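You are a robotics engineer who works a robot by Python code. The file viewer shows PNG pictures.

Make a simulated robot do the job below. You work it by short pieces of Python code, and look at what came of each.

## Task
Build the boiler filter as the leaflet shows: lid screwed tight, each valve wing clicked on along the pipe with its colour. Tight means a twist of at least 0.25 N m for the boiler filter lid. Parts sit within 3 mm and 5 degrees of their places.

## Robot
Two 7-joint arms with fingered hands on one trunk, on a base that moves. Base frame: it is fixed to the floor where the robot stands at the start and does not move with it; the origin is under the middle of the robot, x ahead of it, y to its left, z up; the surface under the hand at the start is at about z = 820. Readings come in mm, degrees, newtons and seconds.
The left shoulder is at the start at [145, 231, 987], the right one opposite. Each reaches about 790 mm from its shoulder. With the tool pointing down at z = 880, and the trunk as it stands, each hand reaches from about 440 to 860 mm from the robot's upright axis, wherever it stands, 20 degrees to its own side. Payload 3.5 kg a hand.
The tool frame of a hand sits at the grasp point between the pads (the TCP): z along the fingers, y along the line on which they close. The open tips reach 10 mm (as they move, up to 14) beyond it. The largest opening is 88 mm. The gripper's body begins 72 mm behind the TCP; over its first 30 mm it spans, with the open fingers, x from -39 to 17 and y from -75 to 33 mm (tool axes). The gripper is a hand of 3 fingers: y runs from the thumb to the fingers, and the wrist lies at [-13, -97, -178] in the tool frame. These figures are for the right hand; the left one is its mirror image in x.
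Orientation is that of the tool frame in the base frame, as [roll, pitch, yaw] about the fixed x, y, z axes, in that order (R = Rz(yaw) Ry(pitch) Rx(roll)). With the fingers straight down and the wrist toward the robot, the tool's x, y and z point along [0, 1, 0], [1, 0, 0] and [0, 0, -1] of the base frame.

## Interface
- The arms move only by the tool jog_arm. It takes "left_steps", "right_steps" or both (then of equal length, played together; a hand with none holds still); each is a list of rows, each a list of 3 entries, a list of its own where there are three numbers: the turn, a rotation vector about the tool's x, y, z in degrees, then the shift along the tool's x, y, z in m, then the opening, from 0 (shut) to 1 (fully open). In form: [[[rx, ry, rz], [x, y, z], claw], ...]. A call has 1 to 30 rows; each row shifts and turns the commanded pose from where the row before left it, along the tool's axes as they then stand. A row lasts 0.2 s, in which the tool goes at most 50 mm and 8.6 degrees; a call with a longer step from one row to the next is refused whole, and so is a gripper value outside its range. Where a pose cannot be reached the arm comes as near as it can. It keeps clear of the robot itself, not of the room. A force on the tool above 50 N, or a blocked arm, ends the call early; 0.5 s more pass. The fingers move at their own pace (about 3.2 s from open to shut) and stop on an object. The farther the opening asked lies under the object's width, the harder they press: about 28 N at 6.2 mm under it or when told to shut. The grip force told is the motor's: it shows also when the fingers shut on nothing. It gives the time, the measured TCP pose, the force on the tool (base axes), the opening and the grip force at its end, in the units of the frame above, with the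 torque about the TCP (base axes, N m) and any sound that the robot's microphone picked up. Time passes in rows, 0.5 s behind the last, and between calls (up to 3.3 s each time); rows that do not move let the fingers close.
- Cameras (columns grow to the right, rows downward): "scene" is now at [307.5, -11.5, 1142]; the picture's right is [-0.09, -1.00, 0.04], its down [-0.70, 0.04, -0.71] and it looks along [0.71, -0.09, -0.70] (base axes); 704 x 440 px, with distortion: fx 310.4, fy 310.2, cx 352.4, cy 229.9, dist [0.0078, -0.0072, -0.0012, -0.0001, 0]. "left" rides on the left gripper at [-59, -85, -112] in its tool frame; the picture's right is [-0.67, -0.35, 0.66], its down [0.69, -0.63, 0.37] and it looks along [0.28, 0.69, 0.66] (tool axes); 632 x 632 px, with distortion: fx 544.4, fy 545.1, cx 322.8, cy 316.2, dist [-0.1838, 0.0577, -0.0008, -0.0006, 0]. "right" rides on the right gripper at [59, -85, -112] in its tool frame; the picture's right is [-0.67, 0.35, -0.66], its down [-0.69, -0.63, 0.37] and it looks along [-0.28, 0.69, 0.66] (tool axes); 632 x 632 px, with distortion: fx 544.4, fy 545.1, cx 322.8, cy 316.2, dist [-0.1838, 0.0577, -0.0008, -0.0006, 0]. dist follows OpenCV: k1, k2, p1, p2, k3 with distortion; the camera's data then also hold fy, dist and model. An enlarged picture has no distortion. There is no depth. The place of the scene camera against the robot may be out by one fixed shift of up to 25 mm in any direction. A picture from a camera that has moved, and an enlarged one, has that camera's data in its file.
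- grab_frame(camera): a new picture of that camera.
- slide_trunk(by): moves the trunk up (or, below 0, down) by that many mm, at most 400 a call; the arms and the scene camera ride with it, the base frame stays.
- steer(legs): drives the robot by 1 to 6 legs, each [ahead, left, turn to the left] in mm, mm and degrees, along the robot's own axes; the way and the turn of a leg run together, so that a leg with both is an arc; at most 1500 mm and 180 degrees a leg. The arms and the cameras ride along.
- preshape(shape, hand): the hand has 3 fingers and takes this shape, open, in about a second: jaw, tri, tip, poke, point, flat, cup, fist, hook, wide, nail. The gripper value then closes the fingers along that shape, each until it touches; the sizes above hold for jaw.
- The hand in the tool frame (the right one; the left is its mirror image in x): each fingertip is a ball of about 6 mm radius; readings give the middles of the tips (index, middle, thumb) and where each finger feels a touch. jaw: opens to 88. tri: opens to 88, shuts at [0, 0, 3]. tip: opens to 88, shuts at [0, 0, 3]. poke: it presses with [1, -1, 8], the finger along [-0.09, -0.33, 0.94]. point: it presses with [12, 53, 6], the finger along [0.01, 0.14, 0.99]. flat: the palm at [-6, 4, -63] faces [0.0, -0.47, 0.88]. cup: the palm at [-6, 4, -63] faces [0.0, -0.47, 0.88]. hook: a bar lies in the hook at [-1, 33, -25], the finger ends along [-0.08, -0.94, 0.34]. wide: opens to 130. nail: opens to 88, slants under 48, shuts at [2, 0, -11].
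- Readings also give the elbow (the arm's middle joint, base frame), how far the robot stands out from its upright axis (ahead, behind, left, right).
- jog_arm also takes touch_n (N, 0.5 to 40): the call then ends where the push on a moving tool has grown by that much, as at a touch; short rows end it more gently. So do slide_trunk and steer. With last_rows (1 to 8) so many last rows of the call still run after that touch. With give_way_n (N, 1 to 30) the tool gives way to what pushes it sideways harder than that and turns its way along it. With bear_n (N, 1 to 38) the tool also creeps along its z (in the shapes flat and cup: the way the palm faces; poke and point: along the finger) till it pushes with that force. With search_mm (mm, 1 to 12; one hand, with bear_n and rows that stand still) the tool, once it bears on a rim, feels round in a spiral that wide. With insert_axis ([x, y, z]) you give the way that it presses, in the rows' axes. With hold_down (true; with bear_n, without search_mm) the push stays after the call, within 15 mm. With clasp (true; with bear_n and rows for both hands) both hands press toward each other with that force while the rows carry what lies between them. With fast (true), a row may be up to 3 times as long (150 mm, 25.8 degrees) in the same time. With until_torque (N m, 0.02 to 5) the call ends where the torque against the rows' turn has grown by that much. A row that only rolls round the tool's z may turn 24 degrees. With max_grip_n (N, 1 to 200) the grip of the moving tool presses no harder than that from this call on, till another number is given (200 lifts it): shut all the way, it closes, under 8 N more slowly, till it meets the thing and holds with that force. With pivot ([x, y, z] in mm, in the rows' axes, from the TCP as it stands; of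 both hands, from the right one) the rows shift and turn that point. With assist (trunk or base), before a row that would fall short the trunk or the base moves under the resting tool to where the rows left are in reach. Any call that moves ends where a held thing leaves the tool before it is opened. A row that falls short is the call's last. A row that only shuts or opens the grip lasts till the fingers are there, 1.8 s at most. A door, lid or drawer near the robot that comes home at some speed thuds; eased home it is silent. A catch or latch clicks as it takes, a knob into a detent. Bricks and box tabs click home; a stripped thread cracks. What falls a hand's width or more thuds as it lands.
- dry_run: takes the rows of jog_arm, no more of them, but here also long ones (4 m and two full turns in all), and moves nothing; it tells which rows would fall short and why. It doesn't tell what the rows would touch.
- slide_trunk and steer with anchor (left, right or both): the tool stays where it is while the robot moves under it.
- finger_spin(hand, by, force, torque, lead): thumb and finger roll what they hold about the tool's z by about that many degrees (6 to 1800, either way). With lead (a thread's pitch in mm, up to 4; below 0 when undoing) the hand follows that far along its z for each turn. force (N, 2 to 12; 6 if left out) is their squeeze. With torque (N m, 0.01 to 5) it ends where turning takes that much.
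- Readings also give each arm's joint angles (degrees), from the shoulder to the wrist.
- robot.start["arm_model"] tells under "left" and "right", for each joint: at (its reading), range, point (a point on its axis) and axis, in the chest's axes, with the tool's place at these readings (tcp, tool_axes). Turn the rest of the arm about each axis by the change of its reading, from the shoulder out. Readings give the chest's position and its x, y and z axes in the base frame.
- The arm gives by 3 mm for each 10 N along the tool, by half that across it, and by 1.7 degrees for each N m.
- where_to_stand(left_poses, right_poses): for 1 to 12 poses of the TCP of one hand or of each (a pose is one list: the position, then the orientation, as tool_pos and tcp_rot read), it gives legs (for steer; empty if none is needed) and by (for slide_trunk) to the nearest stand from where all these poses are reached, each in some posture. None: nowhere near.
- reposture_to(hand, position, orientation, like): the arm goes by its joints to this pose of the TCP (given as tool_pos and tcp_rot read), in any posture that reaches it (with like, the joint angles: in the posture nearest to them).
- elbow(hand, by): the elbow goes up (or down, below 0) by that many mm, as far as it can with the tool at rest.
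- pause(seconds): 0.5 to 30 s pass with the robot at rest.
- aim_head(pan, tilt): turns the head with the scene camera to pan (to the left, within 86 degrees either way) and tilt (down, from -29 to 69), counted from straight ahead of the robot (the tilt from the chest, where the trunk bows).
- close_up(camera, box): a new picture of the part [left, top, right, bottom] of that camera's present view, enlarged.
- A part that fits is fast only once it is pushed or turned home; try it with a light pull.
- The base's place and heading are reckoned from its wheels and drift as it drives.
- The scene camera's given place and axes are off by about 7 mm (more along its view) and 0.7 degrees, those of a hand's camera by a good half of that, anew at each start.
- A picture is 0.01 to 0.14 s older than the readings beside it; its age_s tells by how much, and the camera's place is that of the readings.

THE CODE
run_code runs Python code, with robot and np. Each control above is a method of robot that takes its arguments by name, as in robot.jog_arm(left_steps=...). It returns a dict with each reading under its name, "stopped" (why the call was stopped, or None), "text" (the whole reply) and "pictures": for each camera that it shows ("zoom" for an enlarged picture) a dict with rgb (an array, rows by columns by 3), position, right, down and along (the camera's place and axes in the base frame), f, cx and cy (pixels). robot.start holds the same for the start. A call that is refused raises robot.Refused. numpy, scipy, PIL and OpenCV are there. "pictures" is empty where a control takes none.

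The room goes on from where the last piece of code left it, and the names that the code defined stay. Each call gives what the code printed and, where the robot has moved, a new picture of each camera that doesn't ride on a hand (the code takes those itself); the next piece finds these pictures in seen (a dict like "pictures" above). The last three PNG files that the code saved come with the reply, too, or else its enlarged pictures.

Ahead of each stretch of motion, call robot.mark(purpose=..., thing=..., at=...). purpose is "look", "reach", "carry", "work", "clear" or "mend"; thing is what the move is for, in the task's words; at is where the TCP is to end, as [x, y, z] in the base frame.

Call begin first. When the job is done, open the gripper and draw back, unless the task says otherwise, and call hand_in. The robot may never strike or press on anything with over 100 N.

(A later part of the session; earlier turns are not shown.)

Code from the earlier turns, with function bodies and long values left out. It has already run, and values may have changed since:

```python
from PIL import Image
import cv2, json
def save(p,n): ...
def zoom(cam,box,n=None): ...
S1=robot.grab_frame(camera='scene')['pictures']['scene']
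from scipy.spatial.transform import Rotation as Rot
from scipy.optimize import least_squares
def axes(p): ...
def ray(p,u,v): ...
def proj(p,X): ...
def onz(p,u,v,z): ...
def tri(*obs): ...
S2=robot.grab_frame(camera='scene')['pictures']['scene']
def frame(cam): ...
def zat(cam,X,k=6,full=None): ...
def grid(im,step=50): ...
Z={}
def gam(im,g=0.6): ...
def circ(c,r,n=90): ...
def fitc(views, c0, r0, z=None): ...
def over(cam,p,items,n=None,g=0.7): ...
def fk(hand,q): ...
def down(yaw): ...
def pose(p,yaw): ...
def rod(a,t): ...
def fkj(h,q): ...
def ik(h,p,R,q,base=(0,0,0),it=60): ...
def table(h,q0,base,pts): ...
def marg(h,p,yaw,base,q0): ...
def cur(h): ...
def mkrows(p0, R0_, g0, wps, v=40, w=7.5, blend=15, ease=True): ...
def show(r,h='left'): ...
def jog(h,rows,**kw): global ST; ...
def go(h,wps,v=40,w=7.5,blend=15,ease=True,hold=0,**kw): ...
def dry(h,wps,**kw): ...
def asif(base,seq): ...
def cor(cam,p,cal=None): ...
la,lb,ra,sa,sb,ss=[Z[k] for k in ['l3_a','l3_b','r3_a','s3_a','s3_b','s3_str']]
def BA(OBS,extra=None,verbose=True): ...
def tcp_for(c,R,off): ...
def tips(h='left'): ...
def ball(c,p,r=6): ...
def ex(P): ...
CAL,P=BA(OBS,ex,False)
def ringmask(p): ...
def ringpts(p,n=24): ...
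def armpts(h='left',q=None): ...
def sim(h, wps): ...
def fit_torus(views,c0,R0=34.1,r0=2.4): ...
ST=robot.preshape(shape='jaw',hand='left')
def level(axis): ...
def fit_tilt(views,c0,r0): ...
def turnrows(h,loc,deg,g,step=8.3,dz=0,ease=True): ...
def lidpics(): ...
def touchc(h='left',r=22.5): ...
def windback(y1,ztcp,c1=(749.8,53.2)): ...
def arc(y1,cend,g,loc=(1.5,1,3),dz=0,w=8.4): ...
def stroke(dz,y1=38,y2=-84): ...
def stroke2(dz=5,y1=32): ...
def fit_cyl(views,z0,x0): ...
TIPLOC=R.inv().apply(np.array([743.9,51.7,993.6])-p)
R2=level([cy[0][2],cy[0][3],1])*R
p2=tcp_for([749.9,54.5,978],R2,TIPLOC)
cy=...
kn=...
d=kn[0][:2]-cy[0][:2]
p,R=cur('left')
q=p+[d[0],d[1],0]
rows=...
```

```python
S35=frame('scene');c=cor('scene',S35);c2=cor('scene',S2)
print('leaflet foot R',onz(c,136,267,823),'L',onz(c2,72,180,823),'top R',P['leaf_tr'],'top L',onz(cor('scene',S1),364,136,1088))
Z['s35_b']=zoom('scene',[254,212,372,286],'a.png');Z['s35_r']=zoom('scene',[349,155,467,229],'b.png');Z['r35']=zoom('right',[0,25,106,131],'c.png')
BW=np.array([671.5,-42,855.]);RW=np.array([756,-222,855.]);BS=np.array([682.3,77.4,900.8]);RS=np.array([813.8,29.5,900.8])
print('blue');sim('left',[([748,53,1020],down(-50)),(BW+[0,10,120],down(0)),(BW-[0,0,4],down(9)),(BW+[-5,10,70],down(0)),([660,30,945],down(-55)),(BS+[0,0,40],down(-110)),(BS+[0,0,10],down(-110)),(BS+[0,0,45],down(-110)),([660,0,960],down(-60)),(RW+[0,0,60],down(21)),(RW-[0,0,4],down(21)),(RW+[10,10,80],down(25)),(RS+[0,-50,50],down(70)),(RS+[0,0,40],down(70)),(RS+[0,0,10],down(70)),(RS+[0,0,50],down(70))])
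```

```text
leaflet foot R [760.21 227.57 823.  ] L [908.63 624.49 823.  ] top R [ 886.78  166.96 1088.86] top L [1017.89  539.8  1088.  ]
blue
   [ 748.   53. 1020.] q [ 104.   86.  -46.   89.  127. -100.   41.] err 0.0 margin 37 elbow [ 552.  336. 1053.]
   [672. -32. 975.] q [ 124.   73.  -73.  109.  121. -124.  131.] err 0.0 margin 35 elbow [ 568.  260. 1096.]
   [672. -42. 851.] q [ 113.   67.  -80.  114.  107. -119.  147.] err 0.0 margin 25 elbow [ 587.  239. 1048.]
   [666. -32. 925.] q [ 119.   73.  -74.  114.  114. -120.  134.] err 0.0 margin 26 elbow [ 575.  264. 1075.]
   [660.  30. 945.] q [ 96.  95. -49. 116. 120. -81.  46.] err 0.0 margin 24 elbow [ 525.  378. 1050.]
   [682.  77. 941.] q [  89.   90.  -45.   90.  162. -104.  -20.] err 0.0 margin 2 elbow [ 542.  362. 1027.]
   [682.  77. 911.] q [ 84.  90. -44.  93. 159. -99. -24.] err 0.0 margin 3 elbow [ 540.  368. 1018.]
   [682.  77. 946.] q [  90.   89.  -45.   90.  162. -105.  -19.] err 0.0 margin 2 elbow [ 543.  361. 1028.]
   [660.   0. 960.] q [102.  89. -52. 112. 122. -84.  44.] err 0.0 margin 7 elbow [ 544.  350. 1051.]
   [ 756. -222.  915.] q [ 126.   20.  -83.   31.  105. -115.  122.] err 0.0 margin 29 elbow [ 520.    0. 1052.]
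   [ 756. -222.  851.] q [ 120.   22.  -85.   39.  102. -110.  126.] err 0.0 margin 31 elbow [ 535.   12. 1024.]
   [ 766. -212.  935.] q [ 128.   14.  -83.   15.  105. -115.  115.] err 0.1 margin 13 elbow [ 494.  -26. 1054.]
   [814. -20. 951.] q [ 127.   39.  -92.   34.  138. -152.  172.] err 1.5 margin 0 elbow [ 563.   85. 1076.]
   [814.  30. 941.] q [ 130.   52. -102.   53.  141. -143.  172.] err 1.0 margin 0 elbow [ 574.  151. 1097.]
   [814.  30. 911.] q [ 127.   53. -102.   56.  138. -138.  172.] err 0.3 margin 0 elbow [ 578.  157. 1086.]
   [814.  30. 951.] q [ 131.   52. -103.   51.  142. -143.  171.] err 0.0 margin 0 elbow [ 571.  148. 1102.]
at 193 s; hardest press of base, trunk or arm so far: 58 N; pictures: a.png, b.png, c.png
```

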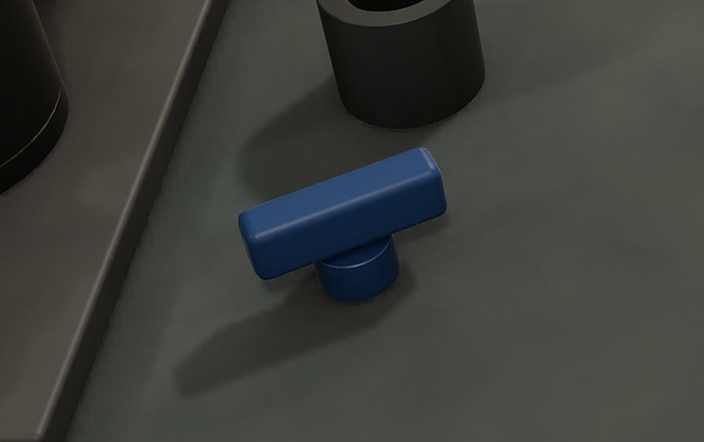

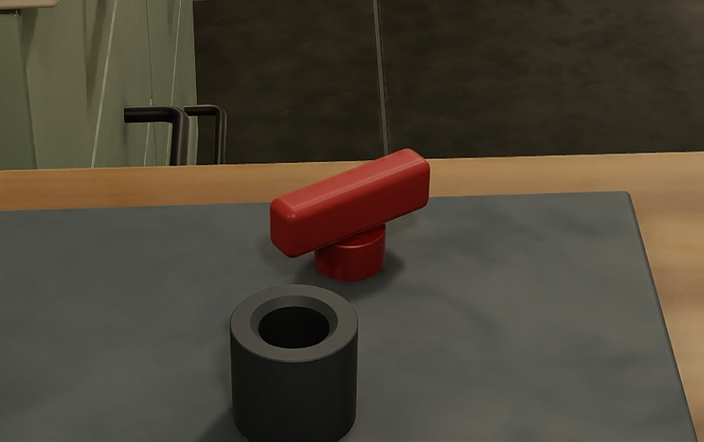

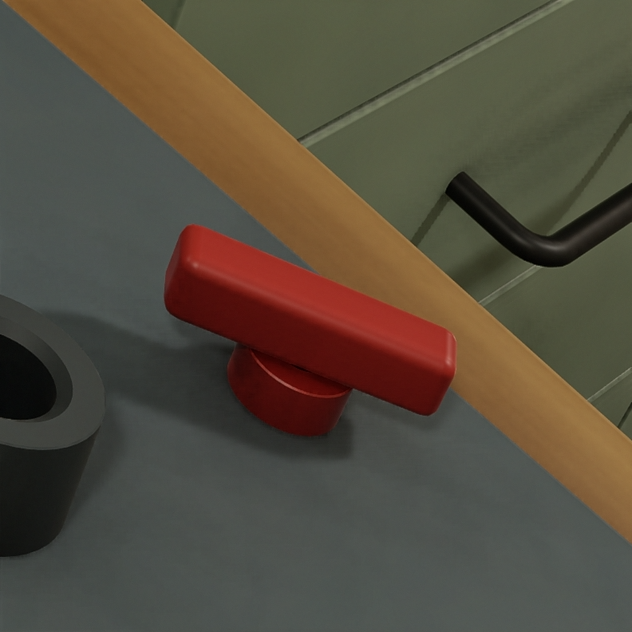

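```python
def cmask(p,col):
    im=p['rgb'].astype(float)+3;r_,g_,b_=im[...,0],im[...,1],im[...,2]
    m=(b_>1.28*r_)&(b_>1.12*g_) if col=='b' else (r_>1.9*g_)&(r_>1.9*b_)&(g_<1.6*b_)
    return cv2.morphologyEx(cv2.morphologyEx(m.astype(np.uint8),cv2.MORPH_OPEN,np.ones((3,3))),cv2.MORPH_CLOSE,np.ones((7,7)))
def blob(cam,p,col,X):
    m=cmask(p,col);n,lab,st,ce=cv2.connectedComponentsWithStats(m);uv=proj(cor(cam,p),X)[0]
    i=min([i for i in range(1,n) if st[i,4]>300],key=lambda i:np.linalg.norm(ce[i]-uv));ys,xs=np.nonzero(lab==i)
    return cv2.convexHull(np.c_[xs,ys].astype(np.int32))[:,0].astype(float)
sph=np.random.RandomState(0).randn(300,3);sph/=np.linalg.norm(sph,axis=1)[:,None]
def wingpts(c,R,L=23,T=5,H=16,hr=10,hh=11,rr=1.8):
    # c: middle of the bar's top; x along the bar
    cs=np.array([[a*(L-rr),b*(T-rr),z] for a in(-1,1) for b in(-1,1) for z in(-rr,-H+rr)])
    X=np.r_[(cs[:,None]+rr*sph[None]).reshape(-1,3),circ([0,0,-H-hh],hr,60)]
    return np.array(c)+R.apply(X)
ang=np.linspace(0,2*np.pi,48,endpoint=False);DD=np.c_[np.cos(ang),np.sin(ang)]
def fitwing(views,col,c0,a0):
    hs=[(cor(cam,p),(blob(cam,p,col,np.array(c0)-[0,0,10])@DD.T).max(0)+.5) for cam,p in views]
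    def f(x):
        X=wingpts(x[:3],Rot.from_euler('z',x[3],degrees=True),*x[4:])
        return np.concatenate([((proj(q,X)@DD.T).max(0)-h)*np.linalg.norm(x[:3]-q['position'])/q['f'] for q,h in hs])
    so=least_squares(f,np.r_[c0,a0,23,5,16,10,11],loss='soft_l1',f_scale=.5);return so.x,round(float(np.sqrt(np.mean(so.fun**2))),2)
print('blue',fitwing([('scene',Z['s35_b']),('left',lb),('right',Z['r_bw']),('scene',Z['s_bw'])],'b',BW,-80))
print('blue',fitwing([('scene',Z['s35_b']),('left',lb)],'b',BW,-80))
print('red',fitwing([('scene',Z['s35_r']),('left',Z['l7_b']),('right',Z['r35'])],'r',RW,-68))
print('red',fitwing([('scene',Z['s35_r']),('left',Z['l7_b'])],'r',RW,-68))
def lean(yaw,phi): return down(yaw)*Rot.from_euler('y',phi,degrees=True)
for name,p_,yaw,q0 in [('bw',BW,9,[113,67,-80,114,107,-119,147]),('b-110',BS+[0,0,35],-110,[89,90,-45,90,150,-104,-20]),('rw',RW,21,[120,22,-85,39,102,-110,126]),('rw hi',RW+[0,0,60],21,[120,22,-85,39,102,-110,126]),('r70',RS+[0,0,35],70,[130,52,-102,53,141,-143,160]),('r-110',RS+[0,0,35],-110,[89,60,-45,50,150,-104,-20])]:
    for phi in(-25,-15,0,15,25):
        q,e,m=ik('left',p_,lean(yaw,phi).as_matrix(),q0,ST['robot x, y, heading'],25);a=armpts('left',q);print(name,phi,q.round(),'err %.1f m %.0f'%(e,m),'elb',a[3].round(),'wr',a[5].round())
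```

```text
blue (array([671.8 , -42.96, 858.9 , -81.33,  23.82,   5.61,  14.69,  10.6 ,  12.3 ]), 0.35)
blue (array([671.32, -42.72, 859.17, -81.37,  23.78,   5.73,  14.12,  10.31,  13.04]), 0.18)
red (array([ 753.97, -220.91,  858.3 ,  -78.62,   23.65,    5.46,   14.63,   10.18,   12.71]), 0.36)
red (array([ 753.77, -220.94,  858.01,  -78.17,   23.56,    5.68,   14.68,    9.99,   12.89]), 0.24)
bw -25 [ 97.  79. -65. 127.  84. -96. 149.] err 0.0 m 17 elb [ 571.  313. 1015.] wr [ 561.   26. 1012.]
bw -15 [ 106.   75.  -73.  122.   94. -105.  148.] err 0.0 m 22 elb [ 579.  285. 1032.] wr [ 566.   -2. 1025.]
bw 0 [ 118.   68.  -85.  114.  107. -115.  146.] err 0.0 m 26 elb [ 584.  239. 1063.] wr [ 573.  -47. 1034.]
bw 15 [ 127.   59.  -97.  105.  118. -122.  143.] err 0.0 m 29 elb [ 578.  188. 1092.] wr [ 580.  -93. 1031.]
bw 25 [ 132.   52. -105.   98.  125. -126.  140.] err 0.0 m 32 elb [ 570.  152. 1105.] wr [ 585. -122. 1023.]
b-110 -25 [ 100.   79.  -58.   68.  164. -135.    4.] err 147.2 m 0 elb [ 573.  306. 1028.] wr [ 796.  143. 1108.]
b-110 -15 [  87.   78.  -37.   77.  164. -129.    1.] err 56.6 m 0 elb [570. 322. 996.] wr [ 769.  148. 1108.]
b-110 0 [  78.   84.  -28.   90.  159. -111.  -13.] err 0.0 m 5 elb [551. 356. 995.] wr [ 726.  162. 1115.]
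b-110 15 [ 71.  94. -26. 102. 148. -88. -30.] err 0.0 m 16 elb [ 519.  394. 1017.] wr [ 682.  178. 1112.]
b-110 25 [ 66. 104. -27. 109. 144. -70. -43.] err 0.0 m 20 elb [ 489.  416. 1045.] wr [ 654.  188. 1103.]
rw -25 [114.  41. -80.  75.  84. -95. 149.] err 0.0 m 23 elb [ 583.  105. 1019.] wr [ 633. -178. 1012.]
rw -15 [ 117.   35.  -83.   64.   93. -101.  141.] err 0.0 m 31 elb [ 570.   73. 1028.] wr [ 644. -205. 1025.]
rw 0 [ 120.   22.  -82.   39.  100. -112.  126.] err 0.0 m 37 elb [ 536.   11. 1022.] wr [ 660. -247. 1034.]
rw 15 [ 119.   13.  -74.   24.   95. -124.  118.] err 24.0 m 22 elb [ 507.  -23. 1010.] wr [ 657. -267. 1034.]
rw 25 [ 119.   12.  -72.   24.   94. -133.  117.] err 50.6 m 22 elb [ 504.  -27. 1008.] wr [ 650. -273. 1032.]
rw hi -25 [120.  42. -79.  72.  91. -99. 146.] err 0.0 m 26 elb [ 577.  103. 1051.] wr [ 633. -178. 1072.]
rw hi -15 [ 122.   35.  -81.   60.   98. -106.  138.] err 0.0 m 34 elb [ 563.   70. 1056.] wr [ 644. -205. 1085.]
rw hi 0 [ 125.   20.  -80.   31.  103. -116.  122.] err 0.0 m 29 elb [ 520.   -0. 1049.] wr [ 660. -247. 1094.]
rw hi 15 [ 124.   15.  -70.   24.   96. -130.  118.] err 31.3 m 22 elb [ 504.  -20. 1040.] wr [ 652. -261. 1092.]
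rw hi 25 [ 123.   14.  -68.   24.   94. -139.  116.] err 58.4 m 22 elb [ 501.  -24. 1037.] wr [ 645. -267. 1089.]
r70 -25 [ 152.   56. -138.   83.  123.  -96.  172.] err 27.0 m 0 elb [ 532.  185. 1176.] wr [ 698.  -34. 1093.]
r70 -15 [ 145.   56. -128.   73.  131. -110.  171.] err 0.0 m 1 elb [ 548.  178. 1152.] wr [ 725.  -44. 1106.]
r70 0 [ 137.   50. -121.   53.  145. -128.  162.] err 0.0 m 10 elb [ 561.  140. 1121.] wr [ 768.  -59. 1115.]
r70 15 [ 123.   32.  -94.   11.  144. -162.  157.] err 4.2 m 2 elb [ 557.   54. 1050.] wr [ 807.  -73. 1112.]
r70 25 [ 123.   31. -109.    8.  164. -164.  166.] err 67.0 m 0 elb [ 557.   50. 1040.] wr [ 810.  -71. 1102.]
r-110 -25 [ 113.   45.  -25.    7.  162. -164.   28.] err 131.7 m 0 elb [ 587.  137. 1044.] wr [ 868.   97. 1088.]
r-110 -15 [ 113.   46.  -24.    9.  159. -164.    4.] err 44.5 m 0 elb [ 586.  140. 1048.] wr [ 866.   98. 1100.]
r-110 0 [ 105.   53.  -27.   29.  143. -140.  -22.] err 0.0 m 21 elb [ 596.  183. 1019.] wr [ 858.  114. 1115.]
r-110 15 [  92.   65.  -29.   59.  137. -114.  -33.] err 0.0 m 27 elb [591. 259. 984.] wr [ 814.  130. 1112.]
r-110 25 [ 85.  71. -27.  71. 131. -98. -40.] err 0.0 m 33 elb [581. 295. 974.] wr [ 786.  140. 1104.]
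at 193 s; hardest press of base, trunk or arm so far: 58 N; pictures: none, as the robot has not moved
```

```python
BW=np.array([671.5,-42.8,858.8]);Rw=lean(8.65,15);GL=np.array([1.2,-.8,3.])
pw=tcp_for(BW+[0,0,18],Rw,GL);p,R=cur('left')
wps=[(p+[0,0,30],R,0.42),([700,-20,1015],lean(-20,6),0.4),(pw+[0,0,45],Rw,0.36),(pw,Rw,0.36)]
sim('left',wps+[(pw-[0,0,25],Rw)])
robot.mark(purpose='clear',thing='magnet rod',at=[749,53,1018])
jog('left',[[[0,0,0],[0,0,0],0.42]])
rows=mkrows(*cur('left'),0.42,wps,v=26,blend=9);t=robot.dry_run(left_steps=rows)['text'];assert 'every row' in t,t
robot.mark(purpose='reach',thing='blue valve wing',at=[float(pw[0]),float(pw[1]),float(pw[2]-25)])
jog('left',rows);print(ST['left_elbow'])
Z['l36']=zoom('left',[280,310,560,590]);Z['s36']=zoom('scene',[254,212,372,286])
W=wingpts(BW,Rot.from_euler('z',-81.35,degrees=True),23.7,5.6,14.6,10.1,12.7)[::12]
over('left',Z['l36'],[W],'a.png');over('scene',Z['s36'],[W],'b.png');
```

```text
[ 749.   53. 1018.] q [102.  87. -45.  91. 124. -97.  40.] err 0.0 margin 40 elbow [ 550.  341. 1052.]
   [ 700.  -20. 1015.] q [ 121.   74.  -64.  101.  118. -119.   98.] err 0.0 margin 42 elbow [ 568.  270. 1089.]
   [673. -45. 924.] q [ 131.   60.  -90.  100.  129. -134.  143.] err 0.0 margin 29 elbow [ 571.  192. 1110.]
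   [673. -45. 879.] q [ 125.   60.  -90.  103.  122. -130.  145.] err 0.0 margin 27 elbow [ 580.  191. 1086.]
   [673. -45. 854.] q [ 122.   59.  -90.  104.  119. -129.  145.] err 0.0 margin 27 elbow [ 585.  189. 1072.]
t 194.5 stopped: None
  tool_pos [748.8, 53.2, 987.6];  tcp_rot [178.5, -1.0, 40.3];  force [-0.2, 0.5, -0.4];  wrist_torque [0.02, -0.03, -0.01];  opening 36.0;  grip_force 0.0;  fingertips [[-4.2, 23.7, 2.8], [9.8, 25.0, 3.5], [-0.2, -24.4, 3.4]];  joint angles [97.1, 89.6, -44.8, 95.9, 121.9, -90.9, 38.9];
  >> left_mean force: [0.02, -0.06, 0.41]
  >> right_mean force: [-0.06, -0.06, 0.01]
  >> left joints allow a turn about the tool's z of: [60.0, -130.0]
  >> hardest press of base, trunk or arm so far: 58 N
  >> stops so far: 2
t 198.1 stopped: None
  tool_pos [672.0, -44.6, 879.4];  tcp_rot [179.8, -15.2, 98.7];  force [0.3, 0.5, 0.8];  wrist_torque [0.01, 0.02, -0.02];  opening 31.5;  grip_force 0.1;  fingertips [[-4.7, 21.6, 2.5], [9.3, 22.4, 4.2], [0.6, -23.9, 3.2]];  joint angles [126.7, 60.4, -91.7, 104.9, 122.7, -129.5, 144.9];
  >> left joints allow a turn about the tool's z of: [140.0, -50.0]
  >> hardest press of base, trunk or arm so far: 58 N
  >> stops so far: 2
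[580.0, 197.2, 1092.8]
at 198 s; hardest press of base, trunk or arm so far: 58 N; pictures: scene, a.png, b.png
```

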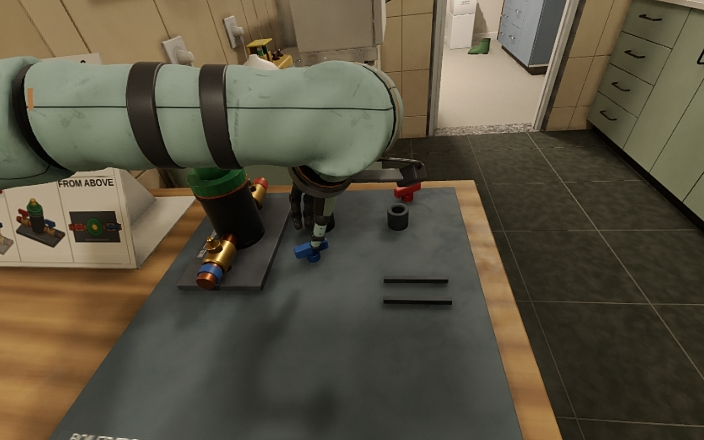

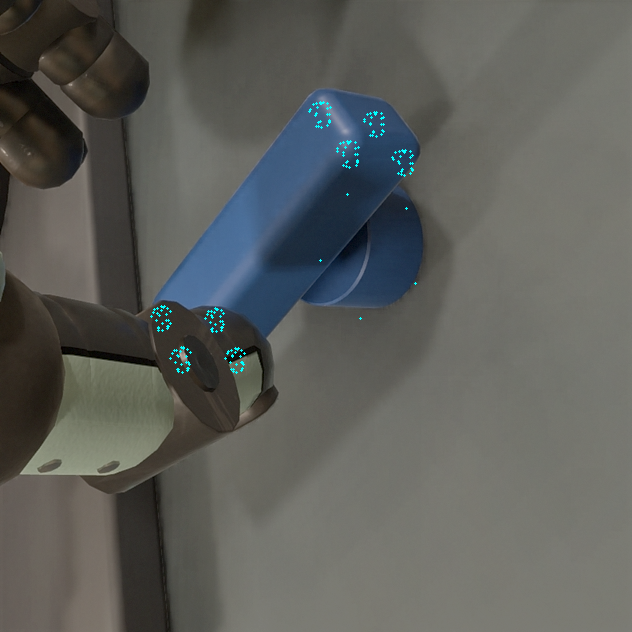

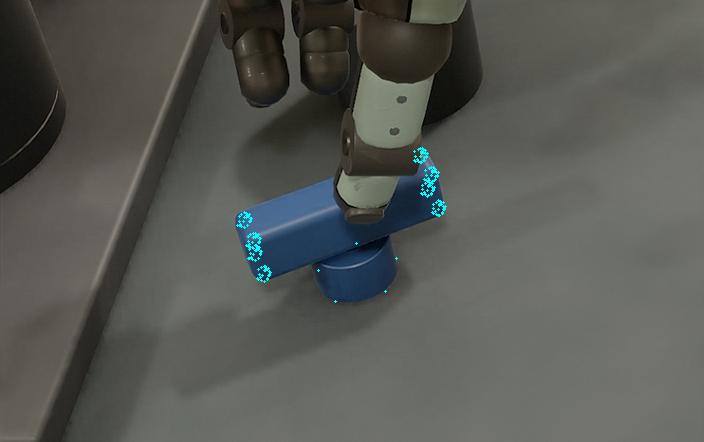

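```python
def hulld(uv,pts):
    h=cv2.convexHull(uv.astype(np.float32),returnPoints=False)[:,0];A=uv[h];B=np.roll(A,-1,0);E=B-A;N=np.c_[E[:,1],-E[:,0]];N/=np.linalg.norm(N,axis=1)[:,None]+1e-12
    if ((uv.mean(0)-A)*N).sum(1).mean()>0: N=-N
    return np.array([((np.array(q)-A)*N).sum(1).max() for q in pts])
WD=(23.7,5.6,14.6,10.1,12.7)
def fitw2(views,c0,a0,tilt=False):
    def f(x):
        R=Rot.from_rotvec(np.radians([x[4],x[5],0]))*Rot.from_euler('z',x[3],degrees=True);X=wingpts(x[:3],R,*WD);res=[]
        hub=x[:3]+R.apply(np.r_[circ([0,0,-WD[2]-WD[4]],WD[3],90),circ([0,0,-WD[2]],WD[3],90)])
        for cam,p,bp,hp in views:
            q=cor(cam,p);k=((x[:3]-q['position'])@q['along'])/q['f']
            res+=list(hulld(proj(q,X[:-60]),bp)*k)+list(hulld(proj(q,hub),hp)*k)
        return res+list(x[4:6]*(0.05 if tilt else 3))
    so=least_squares(f,np.r_[c0,a0,.1,.1],x_scale=1,diff_step=None);return so.x,round(float(np.sqrt(np.mean(so.fun**2))),2)
lv=('left',Z['l36'],[(157,296),(240,188),(322,89),(385,98),(420,152),(330,268),(272,335)],[(423,243),(405,292),(370,307)])
sv=('scene',Z['s36'],[(235,218),(290,193),(243,250),(264,281),(310,267),(410,229),(445,205),(440,170),(422,149)],[(318,280),(350,301),(385,290),(396,265)])
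w=fitw2([lv,sv],BW,-81.3);print(w,fitw2([lv],BW,-81.3))
c=w[0][:3];assert np.linalg.norm(c-BW)<4
Rw=lean(w[0][3]+90,15);pw=tcp_for([c[0],c[1],851.8],Rw,GL)
go('left',[(pw+[0,0,10],Rw,0.3),(pw,Rw,0.24)],v=6,blend=3,touch_n=5)
if not ST['stopped']: jog('left',[[[0,0,0],[0,0,0],0.]]*3,max_grip_n=26)
Z['l37']=zoom('left',[240,290,520,570],'a.png');Z['s37']=zoom('scene',[254,212,372,286],'b.png')
```

```text
(array([673.73, -42.92, 856.64, -81.03,   0.04,   0.01]), 0.45) (array([672.32, -44.67, 858.99, -80.78,   0.  ,  -0.01]), 0.28)
t 199.9 stopped: None
  tool_pos [675.1, -43.8, 854.0];  tcp_rot [-180.0, -14.7, 98.5];  force [0.3, 0.3, 0.0];  wrist_torque [-0.01, 0.01, -0.01];  opening 20.8;  grip_force 0.1;  fingertips [[-4.5, 16.4, 3.6], [8.8, 15.3, 3.8], [-0.8, -17.6, 3.3]];  joint angles [122.0, 60.2, -89.8, 105.4, 118.8, -128.4, 145.3];
  >> left joints allow a turn about the tool's z of: [140.0, -50.0]
  >> hardest press of base, trunk or arm so far: 58 N
  >> stops so far: 2
t 201.5 stopped: None
  tool_pos [675.4, -43.3, 854.0];  tcp_rot [-180.0, -14.7, 98.5];  force [0.3, 1.3, 0.1];  wrist_torque [-0.02, 0.0, 0.02];  opening 6.6;  grip_force 25.7;  fingertips [[-6.7, 9.6, 2.6], [9.3, 9.8, 2.8], [-0.2, -7.9, 1.9]];  joint angles [121.9, 60.3, -89.8, 105.4, 118.7, -128.4, 145.3];
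  >> left_mean force: [-0.03, -0.08, 0.27]
  >> left_touch: [[-5.8, 6.9, 3.4], [9.2, 6.2, 3.1], [-0.4, -4.3, 2.7]]
  >> right_mean force: [0.01, 0.03, 0.11]
  >> left joints allow a turn about the tool's z of: [140.0, -50.0]
  >> hardest press of base, trunk or arm so far: 58 N
  >> stops so far: 2
at 202 s; hardest press of base, trunk or arm so far: 58 N; pictures: scene, a.png, b.png
```

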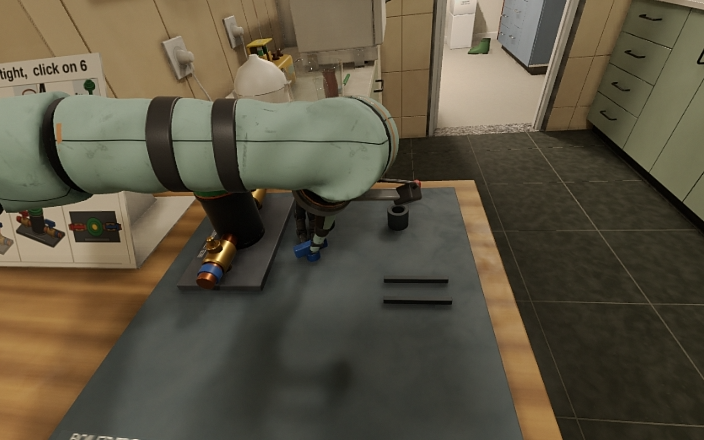

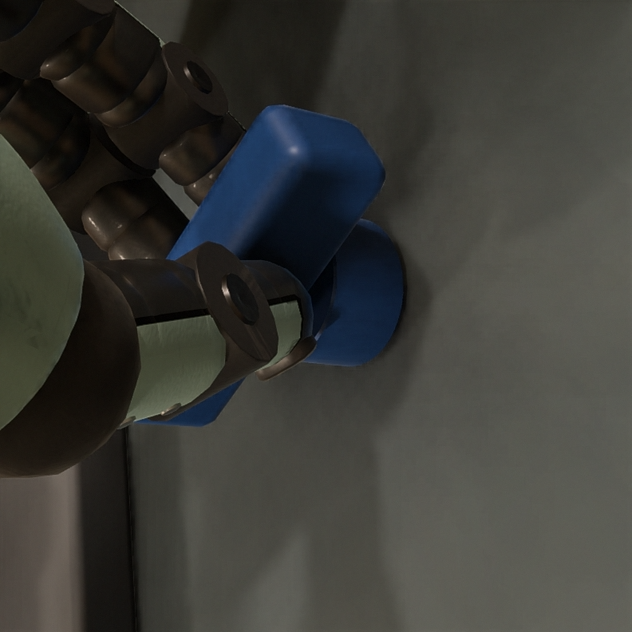

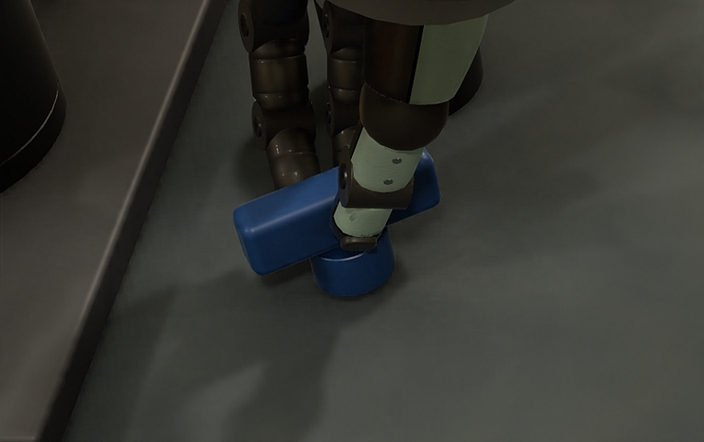

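```python
p,R=cur('left');WL=R.inv().apply(np.array([675.5,-42,857.2])-p);print(WL)
Rp=lean(-110,14.7);pp_=tcp_for(BS+[0,0,27.3+10],Rp,WL)
wps=[(p+[-2,2,45],R,None),([652,15,945],lean(-50,15),None),(pp_+[-14,-4,10],lean(-102,15),None),(pp_,Rp,None)]
sim('left',wps+[(pp_-[0,0,25],Rp)])
rows=mkrows(p,R,0.,wps,v=22,w=7.5,blend=8);t=robot.dry_run(left_steps=rows)['text'];print(len(rows),t)
```

```text
[ 2.04  0.29 -2.77]
   [673. -41. 899.] q [ 127.   61.  -90.  103.  125. -132.  144.] err 0.0 margin 27 elbow [ 578.  194. 1095.]
   [652.  15. 945.] q [104.  88. -54. 124. 109. -98.  66.] err 0.0 margin 20 elbow [ 548.  342. 1053.]
   [667.  74. 945.] q [ 85. 102. -43. 109. 146. -77. -25.] err 0.0 margin 18 elbow [ 499.  404. 1053.]
   [681.  78. 935.] q [ 84.  99. -44. 103. 151. -82. -36.] err 0.0 margin 13 elbow [ 511.  396. 1042.]
   [681.  78. 910.] q [ 80. 100. -44. 105. 149. -77. -39.] err 0.0 margin 13 elbow [ 508.  399. 1039.]
20 every row is in reach
left fingertips at the last pose, as now bent (base frame): [[672.0, 69.0, 930.0], [686.0, 65.0, 934.0], [684.0, 85.0, 933.0]]
at 202 s; hardest press of base, trunk or arm so far: 58 N; pictures: scene
```

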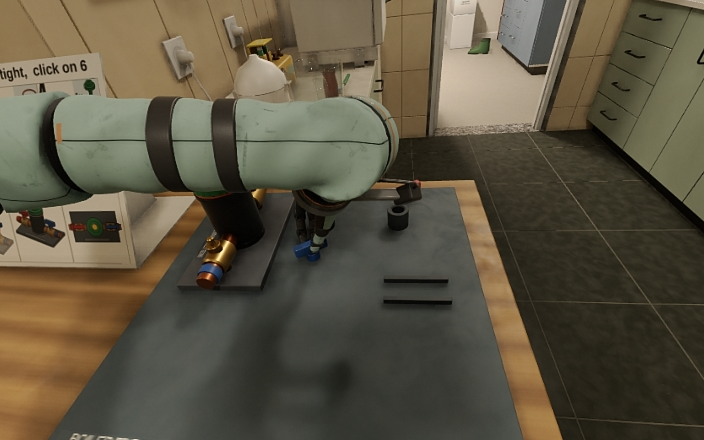

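```python
robot.mark(purpose='carry',thing='blue valve wing',at=[float(pp_[0]),float(pp_[1]),float(pp_[2]-21)])
jog('left',rows+[[[0,0,0],[0,0,0],0.]]);print(ST['left_elbow'])
Z['l38']=zoom('left',[260,290,540,570]);Z['s38']=zoom('scene',[150,195,268,269])
Image.fromarray(gam(Z['l38']['rgb'],.7)).save('a.png');Image.fromarray(gam(Z['s38']['rgb'],.7)).save('b.png')
```

```text
t 206.2 stopped: None
  tool_pos [681.2, 78.7, 934.5];  tcp_rot [179.9, -14.7, -19.7];  force [-0.3, 0.3, -0.3];  wrist_torque [-0.01, 0.0, 0.0];  opening 5.9;  grip_force 26.3;  fingertips [[-3.0, 9.7, 2.4], [9.9, 6.9, 2.5], [-3.2, -9.4, 1.9]];  joint angles [83.9, 100.7, -43.8, 103.7, 152.0, -81.9, -35.7];
  >> left_touch: [[-3.8, 6.9, 2.6], [8.6, 4.1, 1.8], [-2.0, -5.2, 1.9]]
  >> left joints allow a turn about the tool's z of: [30.0, -140.0]
  >> hardest press of base, trunk or arm so far: 58 N
  >> stops so far: 2
[505.9, 400.2, 1047.0]
at 206 s; hardest press of base, trunk or arm so far: 58 N; pictures: scene, a.png, b.png
```

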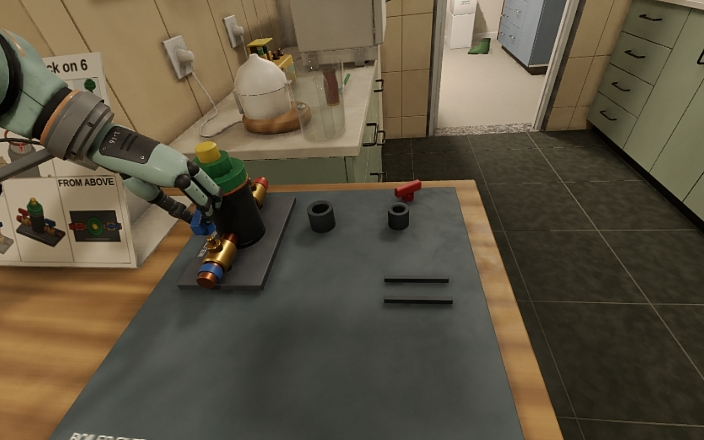

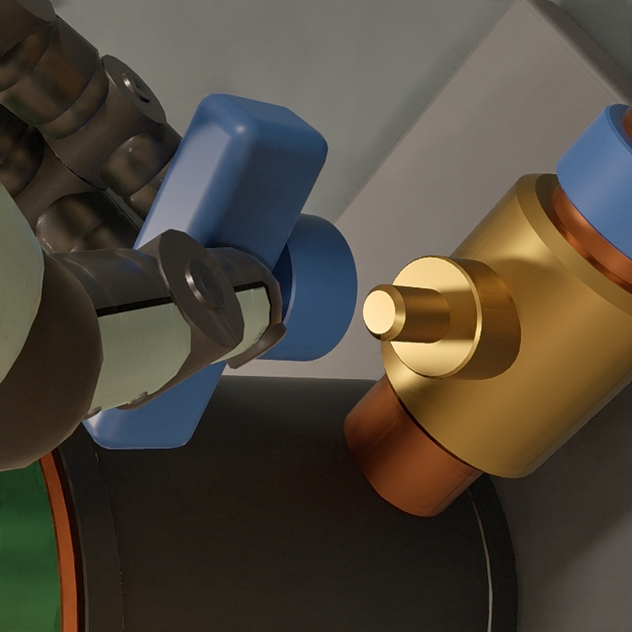

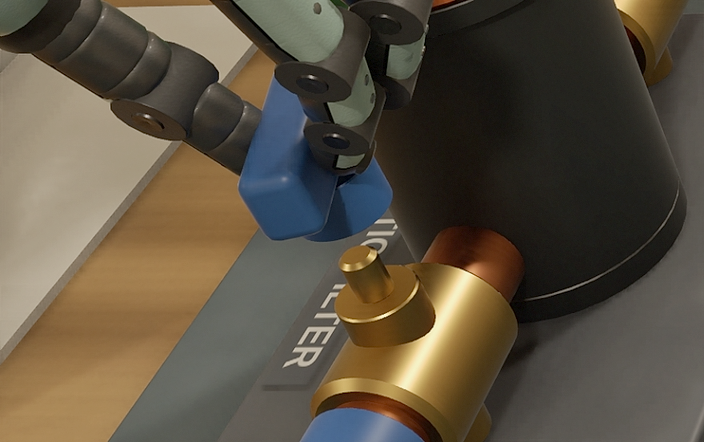

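```python
lv=('left',Z['l38'],[(135,248),(170,165),(205,97),(220,94),(285,107),(327,148),(305,205),(280,255),(215,388),(190,442),(150,449),(100,444),(86,420)],[(310,214),(345,240),(357,285),(340,340),(305,361)])
sv=('scene',Z['s38'],[(262,115),(239,188),(255,218),(277,240),(315,233)],[(330,241),(365,230),(392,195),(380,166)])
w=fitw2([lv,sv],BS+[0,0,37],-15,True);print(w);w1=fitw2([lv],BS+[0,0,37],-15,True);print(w1)
cl,cs=cor('left',Z['l38']),cor('scene',Z['s38'])
stem=tri((cl,378,312),(cs,357,257));print('stem',stem)
col=fitc([('left',Z['l38'],[(405,268),(440,256),(470,280),(482,320),(468,362),(435,378),(400,362)]),('scene',Z['s38'],[(335,305),(365,322),(405,307),(420,284),(400,265)])],BS-[0,0,12],10);print('collar',col)
d=onz(cl,340,218,841)-onz(cl,512,5,841);print('plate dir',np.degrees(np.arctan2(d[1],d[0])))
def wR(x): return Rot.from_rotvec(np.radians([x[4],x[5],0]))*Rot.from_euler('z',x[3],degrees=True)
x=w[0];print('hub bottom',x[:3]+wR(x).apply([0,0,-27.3]))
W=wingpts(x[:3],wR(x),*WD);W=np.r_[W[:-60:12],W[-60:]]
over('left',Z['l38'],[W],'a.png');over('scene',Z['s38'],[W],'b.png');
Z['s38p']=zoom('scene',[165,185,335,295],'c.png')
```

```text
(array([682.45,  77.31, 939.74,  -4.27,  -2.06,   0.08]), 0.46)
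(array([681.67,  77.85, 939.83,  -3.9 ,  -2.5 ,  -0.96]), 0.18)
stem (array([684.1,  79.2, 899.2]), [0.4, 0.4])
collar (array([683.97,  79.54, 887.8 ,   9.12]), 2.32)
plate dir -20.005607332315435
hub bottom [682.41  76.33 912.45]
at 206 s; hardest press of base, trunk or arm so far: 58 N; pictures: a.png, b.png, c.png
```

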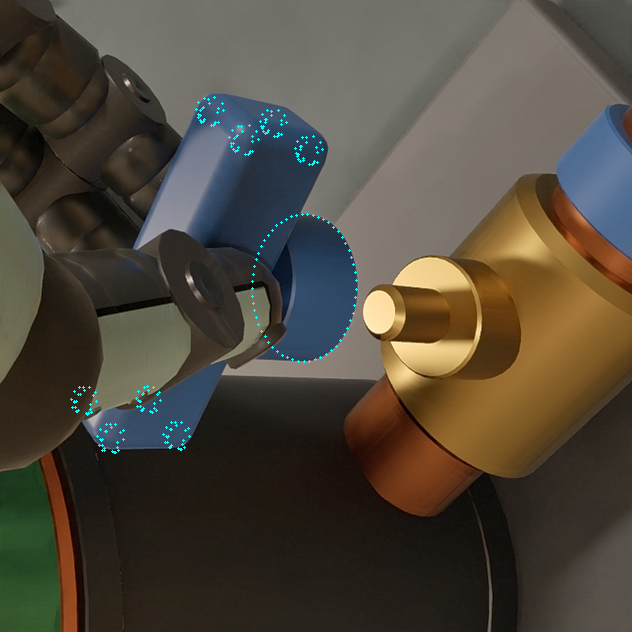

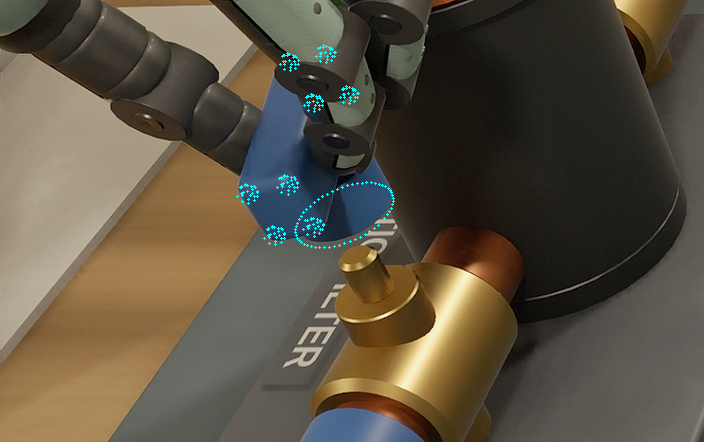

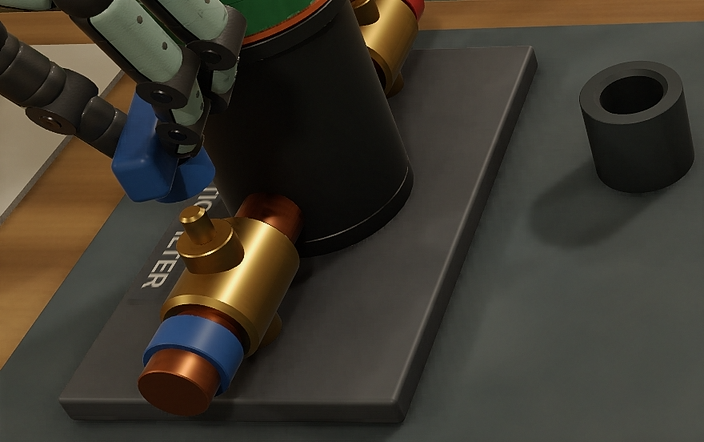

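```python
p,R=cur('left');x=w[0].copy();x[3]=-4.1
HUBLOC=R.inv().apply(x[:3]+wR(x).apply([0,0,-27.3])-p);print(HUBLOC)
R2=Rot.from_euler('z',-20,degrees=True)*wR(x).inv()*R;p2=tcp_for([684.0,79.3,903.5],R2,HUBLOC)
sim('left',[(p2,R2),(p2-[0,0,17],R2),(p2+[0,0,20],R2)])
print(dry('left',[(p2,R2),(p2-[0,0,17],R2)]))
```

```text
[-3.72  1.78 21.82]
   [683.  81. 926.] q [ 85.  94. -45.  96. 160. -96. -46.] err 0.0 margin 4 elbow [ 528.  381. 1030.]
   [683.  81. 909.] q [ 83.  94. -45.  97. 158. -93. -48.] err 0.0 margin 5 elbow [ 526.  384. 1026.]
   [683.  81. 946.] q [  88.   93.  -45.   94.  162. -100.  -42.] err 0.0 margin 2 elbow [ 530.  376. 1034.]
every row is in reach
left fingertips at the last pose, as now bent (base frame): [[675.0, 73.0, 905.0], [686.0, 68.0, 908.0], [686.0, 88.0, 906.0]]
at 206 s; hardest press of base, trunk or arm so far: 58 N; pictures: scene
```

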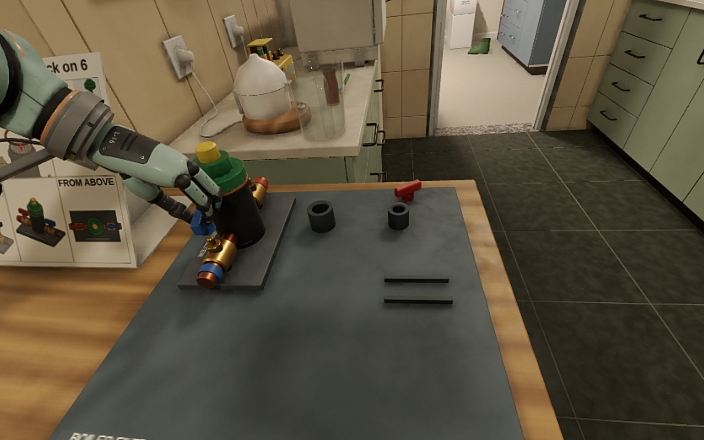

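```python
go('left',[(p2,R2,None)],v=3,w=4,hold=1);print(ST['left_elbow'])
Z['l39']=zoom('left',[260,290,540,570]);Z['s39']=zoom('scene',[150,195,268,269])
p,R=cur('left');Rw_=R*R2.inv()*Rot.from_euler('z',-20,degrees=True);hb=p+R.apply(HUBLOC);print(hb)
W=wingpts(hb+Rw_.apply([0,0,27.3]),Rw_,*WD);W=np.r_[W[:-60:24],W[-60::2]]
over('left',Z['l39'],[W],'a.png');over('scene',Z['s39'],[],'b.png');
```

```text
t 207.7 stopped: None
  tool_pos [683.1, 80.5, 927.1];  tcp_rot [-177.8, -13.7, -36.0];  force [0.1, -0.2, 0.8];  wrist_torque [0.02, 0.04, -0.01];  opening 6.2;  grip_force 26.2;  fingertips [[-3.0, 9.7, 2.4], [8.6, 8.9, 2.1], [-0.6, -9.3, 2.2]];  joint angles [85.0, 94.8, -43.8, 97.0, 160.1, -96.5, -44.7];
  >> left_touch: [[-3.2, 7.0, 3.1], [9.2, 5.1, 2.9], [-0.2, -5.0, 1.6]]
  >> left joints allow a turn about the tool's z of: [10.0, -150.0]
  >> hardest press of base, trunk or arm so far: 58 N
  >> stops so far: 2
[525.8, 383.8, 1031.9]
[683.81  78.82 904.97]
at 208 s; hardest press of base, trunk or arm so far: 58 N; pictures: scene, a.png, b.png
```

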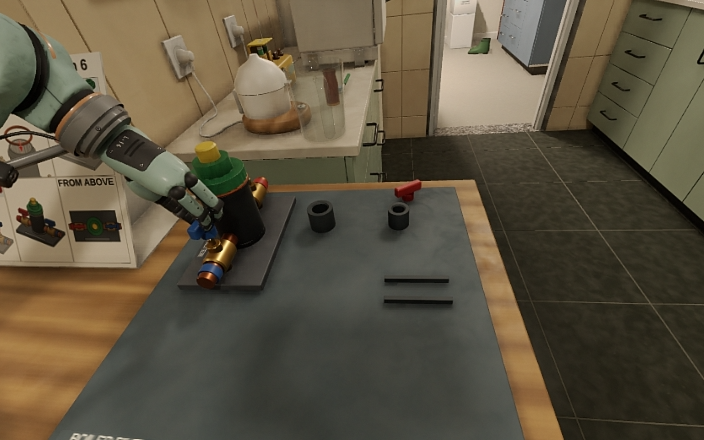

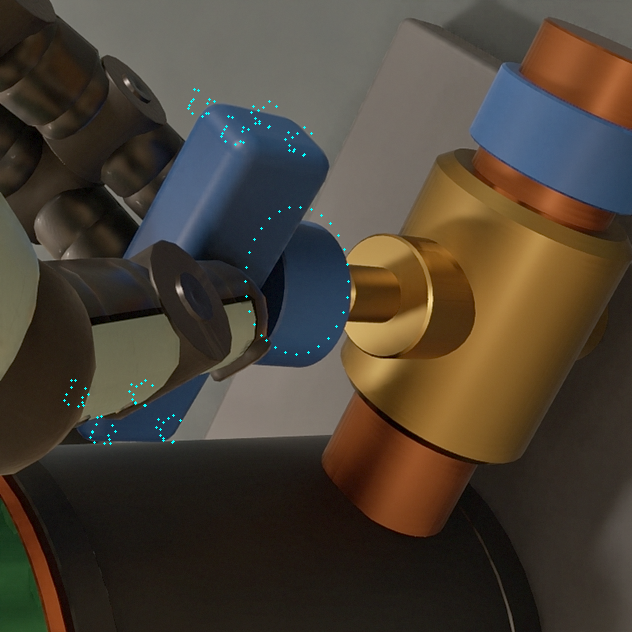

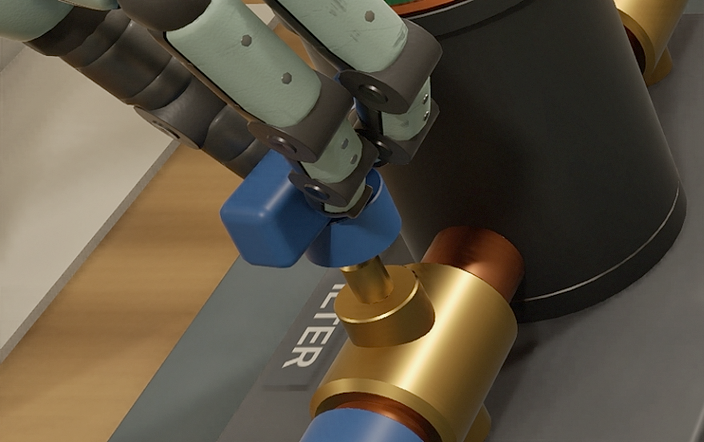

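```python
lv=('left',Z['l39'],[(126,254),(168,172),(208,108),(222,103),(288,119),(328,165),(300,220),(265,283),(202,385),(170,437),(150,442),(92,439),(77,424)],[(305,223),(338,248),(350,292),(335,342),(298,367)])
sv=('scene',Z['s39'],[(262,160),(220,213),(232,240),(250,264),(288,267),(300,256)],[(335,267),(372,258),(401,226),(390,196),(308,256)])
w=fitw2([lv,sv],BS+[0,0,32],-25,True);print(w);w1=fitw2([lv],BS+[0,0,32],-25,True);print(w1)
cl,cs=cor('left',Z['l39']),cor('scene',Z['s39'])
col=fitc([('left',Z['l39'],[(360,244),(392,234),(420,255),(433,298),(420,338),(388,356),(355,338)]),('scene',Z['s39'],[(335,305),(365,322),(405,307),(420,284),(400,265)])],BS-[0,0,12],10);print('collar',col)
d=onz(cl,206,436,841)-onz(cl,403,25,841);print('plate dir',np.degrees(np.arctan2(d[1],d[0])))
for x in (w[0],w1[0]): print('hub bottom',x[:3]+wR(x).apply([0,0,-27.3]))
print('hub circle',fitc([('left',Z['l39'],lv[3]),('scene',Z['s39'],[(335,267),(372,258),(401,226),(308,256)])],BS,10))
```

```text
(array([685.23,  77.78, 931.05, -25.9 ,   0.82,  -1.52]), 0.32)
(array([684.75,  77.82, 930.78, -25.14,   1.06,  -2.45]), 0.2)
collar (array([685.01,  79.78, 887.06,   8.95]), 2.24)
plate dir -20.41332521827515
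hub bottom [685.95  78.17 903.76]
hub bottom [685.92  78.33 903.51]
hub circle (array([685.98,  78.12, 903.49,   9.93]), 1.14)
at 208 s; hardest press of base, trunk or arm so far: 58 N; pictures: none, as the robot has not moved
```

```python
p,R=cur('left');x=w[0].copy();x[3]=-25.5
HUBLOC=R.inv().apply(np.array([685.95,78.2,903.6])-p);print(HUBLOC)
R2=Rot.from_euler('z',-21,degrees=True)*wR(x).inv()*R;p2=tcp_for([685.0,79.7,901],R2,HUBLOC)
go('left',[(p2,R2,None),(p2-[0,0,13],R2,None)],v=1.6,w=1.8,blend=0,ease=False,touch_n=3);print(ST['left_elbow'])
p,R=cur('left');print(p+R.apply(HUBLOC))
Z['l40']=zoom('left',[260,290,540,570]);Z['s40']=zoom('scene',[150,195,268,269])
over('left',Z['l40'],[],'a.png');over('scene',Z['s40'],[],'b.png');
```

```text
[-2.01  1.1  23.67]
t 210.2 stopped: None
  tool_pos [682.2, 81.0, 910.9];  tcp_rot [-179.6, -13.1, -31.2];  force [-0.4, -0.3, 1.6];  wrist_torque [-0.03, -0.02, 0.0];  opening 6.2;  grip_force 26.1;  fingertips [[-3.0, 9.7, 2.4], [8.6, 8.9, 2.1], [1.5, -9.1, 2.2]];  joint angles [81.1, 96.9, -43.6, 99.0, 158.3, -89.8, -45.6];
  >> left_touch: [[-3.6, 6.9, 3.3], [8.8, 6.3, 2.9], [0.8, -4.9, 2.6]]
  >> left joints allow a turn about the tool's z of: [20.0, -150.0]
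  >> hardest press of base, trunk or arm so far: 58 N
  >> stops so far: 2
[518.1, 393.4, 1032.2]
[684.63  78.44 887.38]
at 210 s; hardest press of base, trunk or arm so far: 58 N; pictures: scene, a.png, b.png
```

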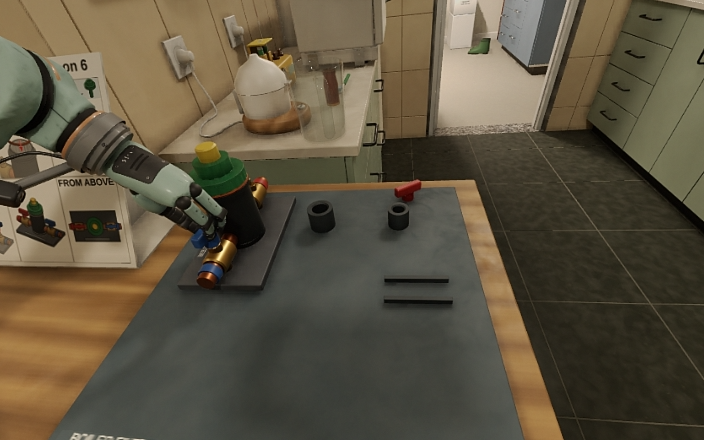

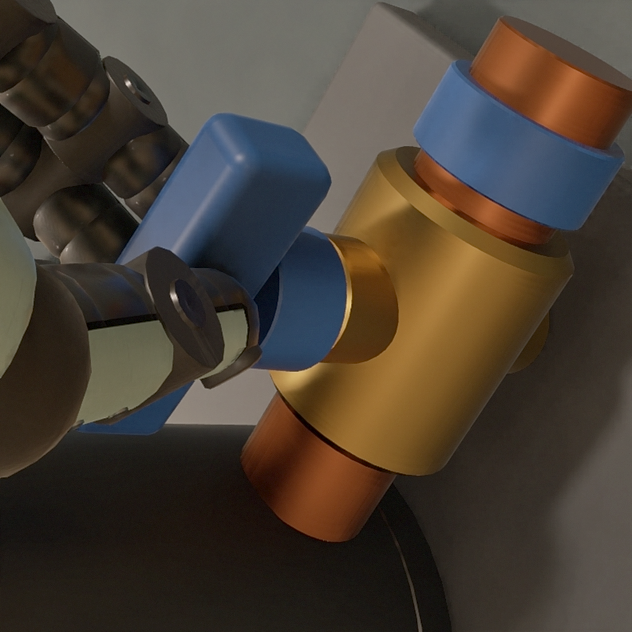

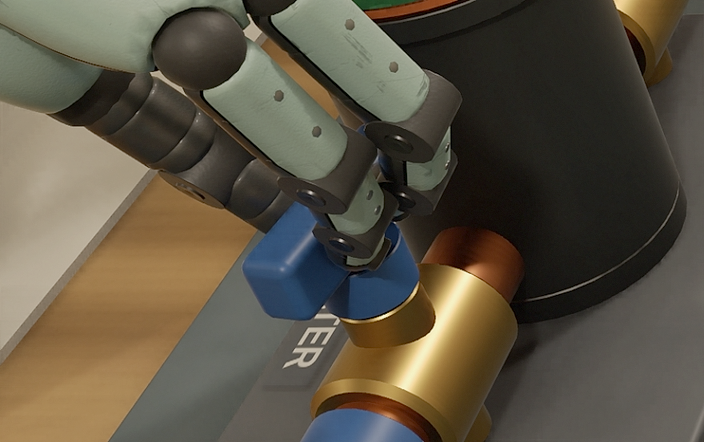

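```python
lv=('left',Z['l40'],[(117,261),(165,185),(210,118),(224,113),(292,130),(330,180),(302,232),(262,288),(190,386),(160,430),(140,435),(85,432)],[(310,228),(335,250),(346,292),(331,345),(295,371)])
sv=('scene',Z['s40'],[(290,207),(243,266),(254,291),(272,317),(308,319),(328,297)],[(352,320),(390,311),(419,278),(410,252),(329,311)])
w=fitw2([lv,sv],BS+[0,0,15],-25,True);print(w);w1=fitw2([lv],BS+[0,0,15],-25,True);print(w1)
cl=cor('left',Z['l40']);d=onz(cl,304,135,841)-onz(cl,374,6,841);print('plate dir',np.degrees(np.arctan2(d[1],d[0])))
for x in (w[0],w1[0]): print('hub bottom',x[:3]+wR(x).apply([0,0,-27.3]))
```

```text
(array([685.52,  79.34, 916.64, -26.72,   1.14,  -0.33]), 0.24)
(array([685.26,  79.88, 917.01, -26.88,   1.18,  -0.47]), 0.21)
plate dir -19.27489353686627
hub bottom [685.68  79.88 889.34]
hub bottom [685.49  80.44 889.72]
at 210 s; hardest press of base, trunk or arm so far: 58 N; pictures: none, as the robot has not moved
```

```python
p,R=cur('left');AX=R.inv().apply(np.array([685.5,79.7,910])-p);print(AX)
robot.mark(purpose='work',thing='blue valve wing',at=[682,81,908])
jog('left',turnrows('left',AX,7,0.,step=2.4,ease=False)+[[[0,0,0],[0,0,0],0.]])
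Z['l41']=zoom('left',[260,290,540,570]);Z['s41']=zoom('scene',[150,195,268,269])
over('left',Z['l41'],[],'a.png');over('scene',Z['s41'],[],'b.png');
```

```text
[ 3.2  -0.59  1.67]
t 211.1 stopped: None
  tool_pos [680.4, 81.4, 911.4];  tcp_rot [-179.9, -13.4, -24.4];  force [-3.5, 1.3, 1.0];  wrist_torque [-0.07, 0.03, -0.01];  opening 6.1;  grip_force 26.0;  fingertips [[-4.3, 8.0, 3.2], [8.6, 8.9, 2.1], [2.2, -9.2, 2.2]];  joint angles [79.7, 99.5, -43.3, 102.4, 154.1, -82.8, -42.1];
  >> left_touch: [[-3.9, 5.6, 2.1], [10.1, 6.5, 3.5], [2.1, -5.7, 1.9]]
  >> left joints allow a turn about the tool's z of: [20.0, -140.0]
  >> heard: snap
  >> hardest press of base, trunk or arm so far: 58 N
  >> stops so far: 2
at 211 s; hardest press of base, trunk or arm so far: 58 N; pictures: scene, a.png, b.png
```

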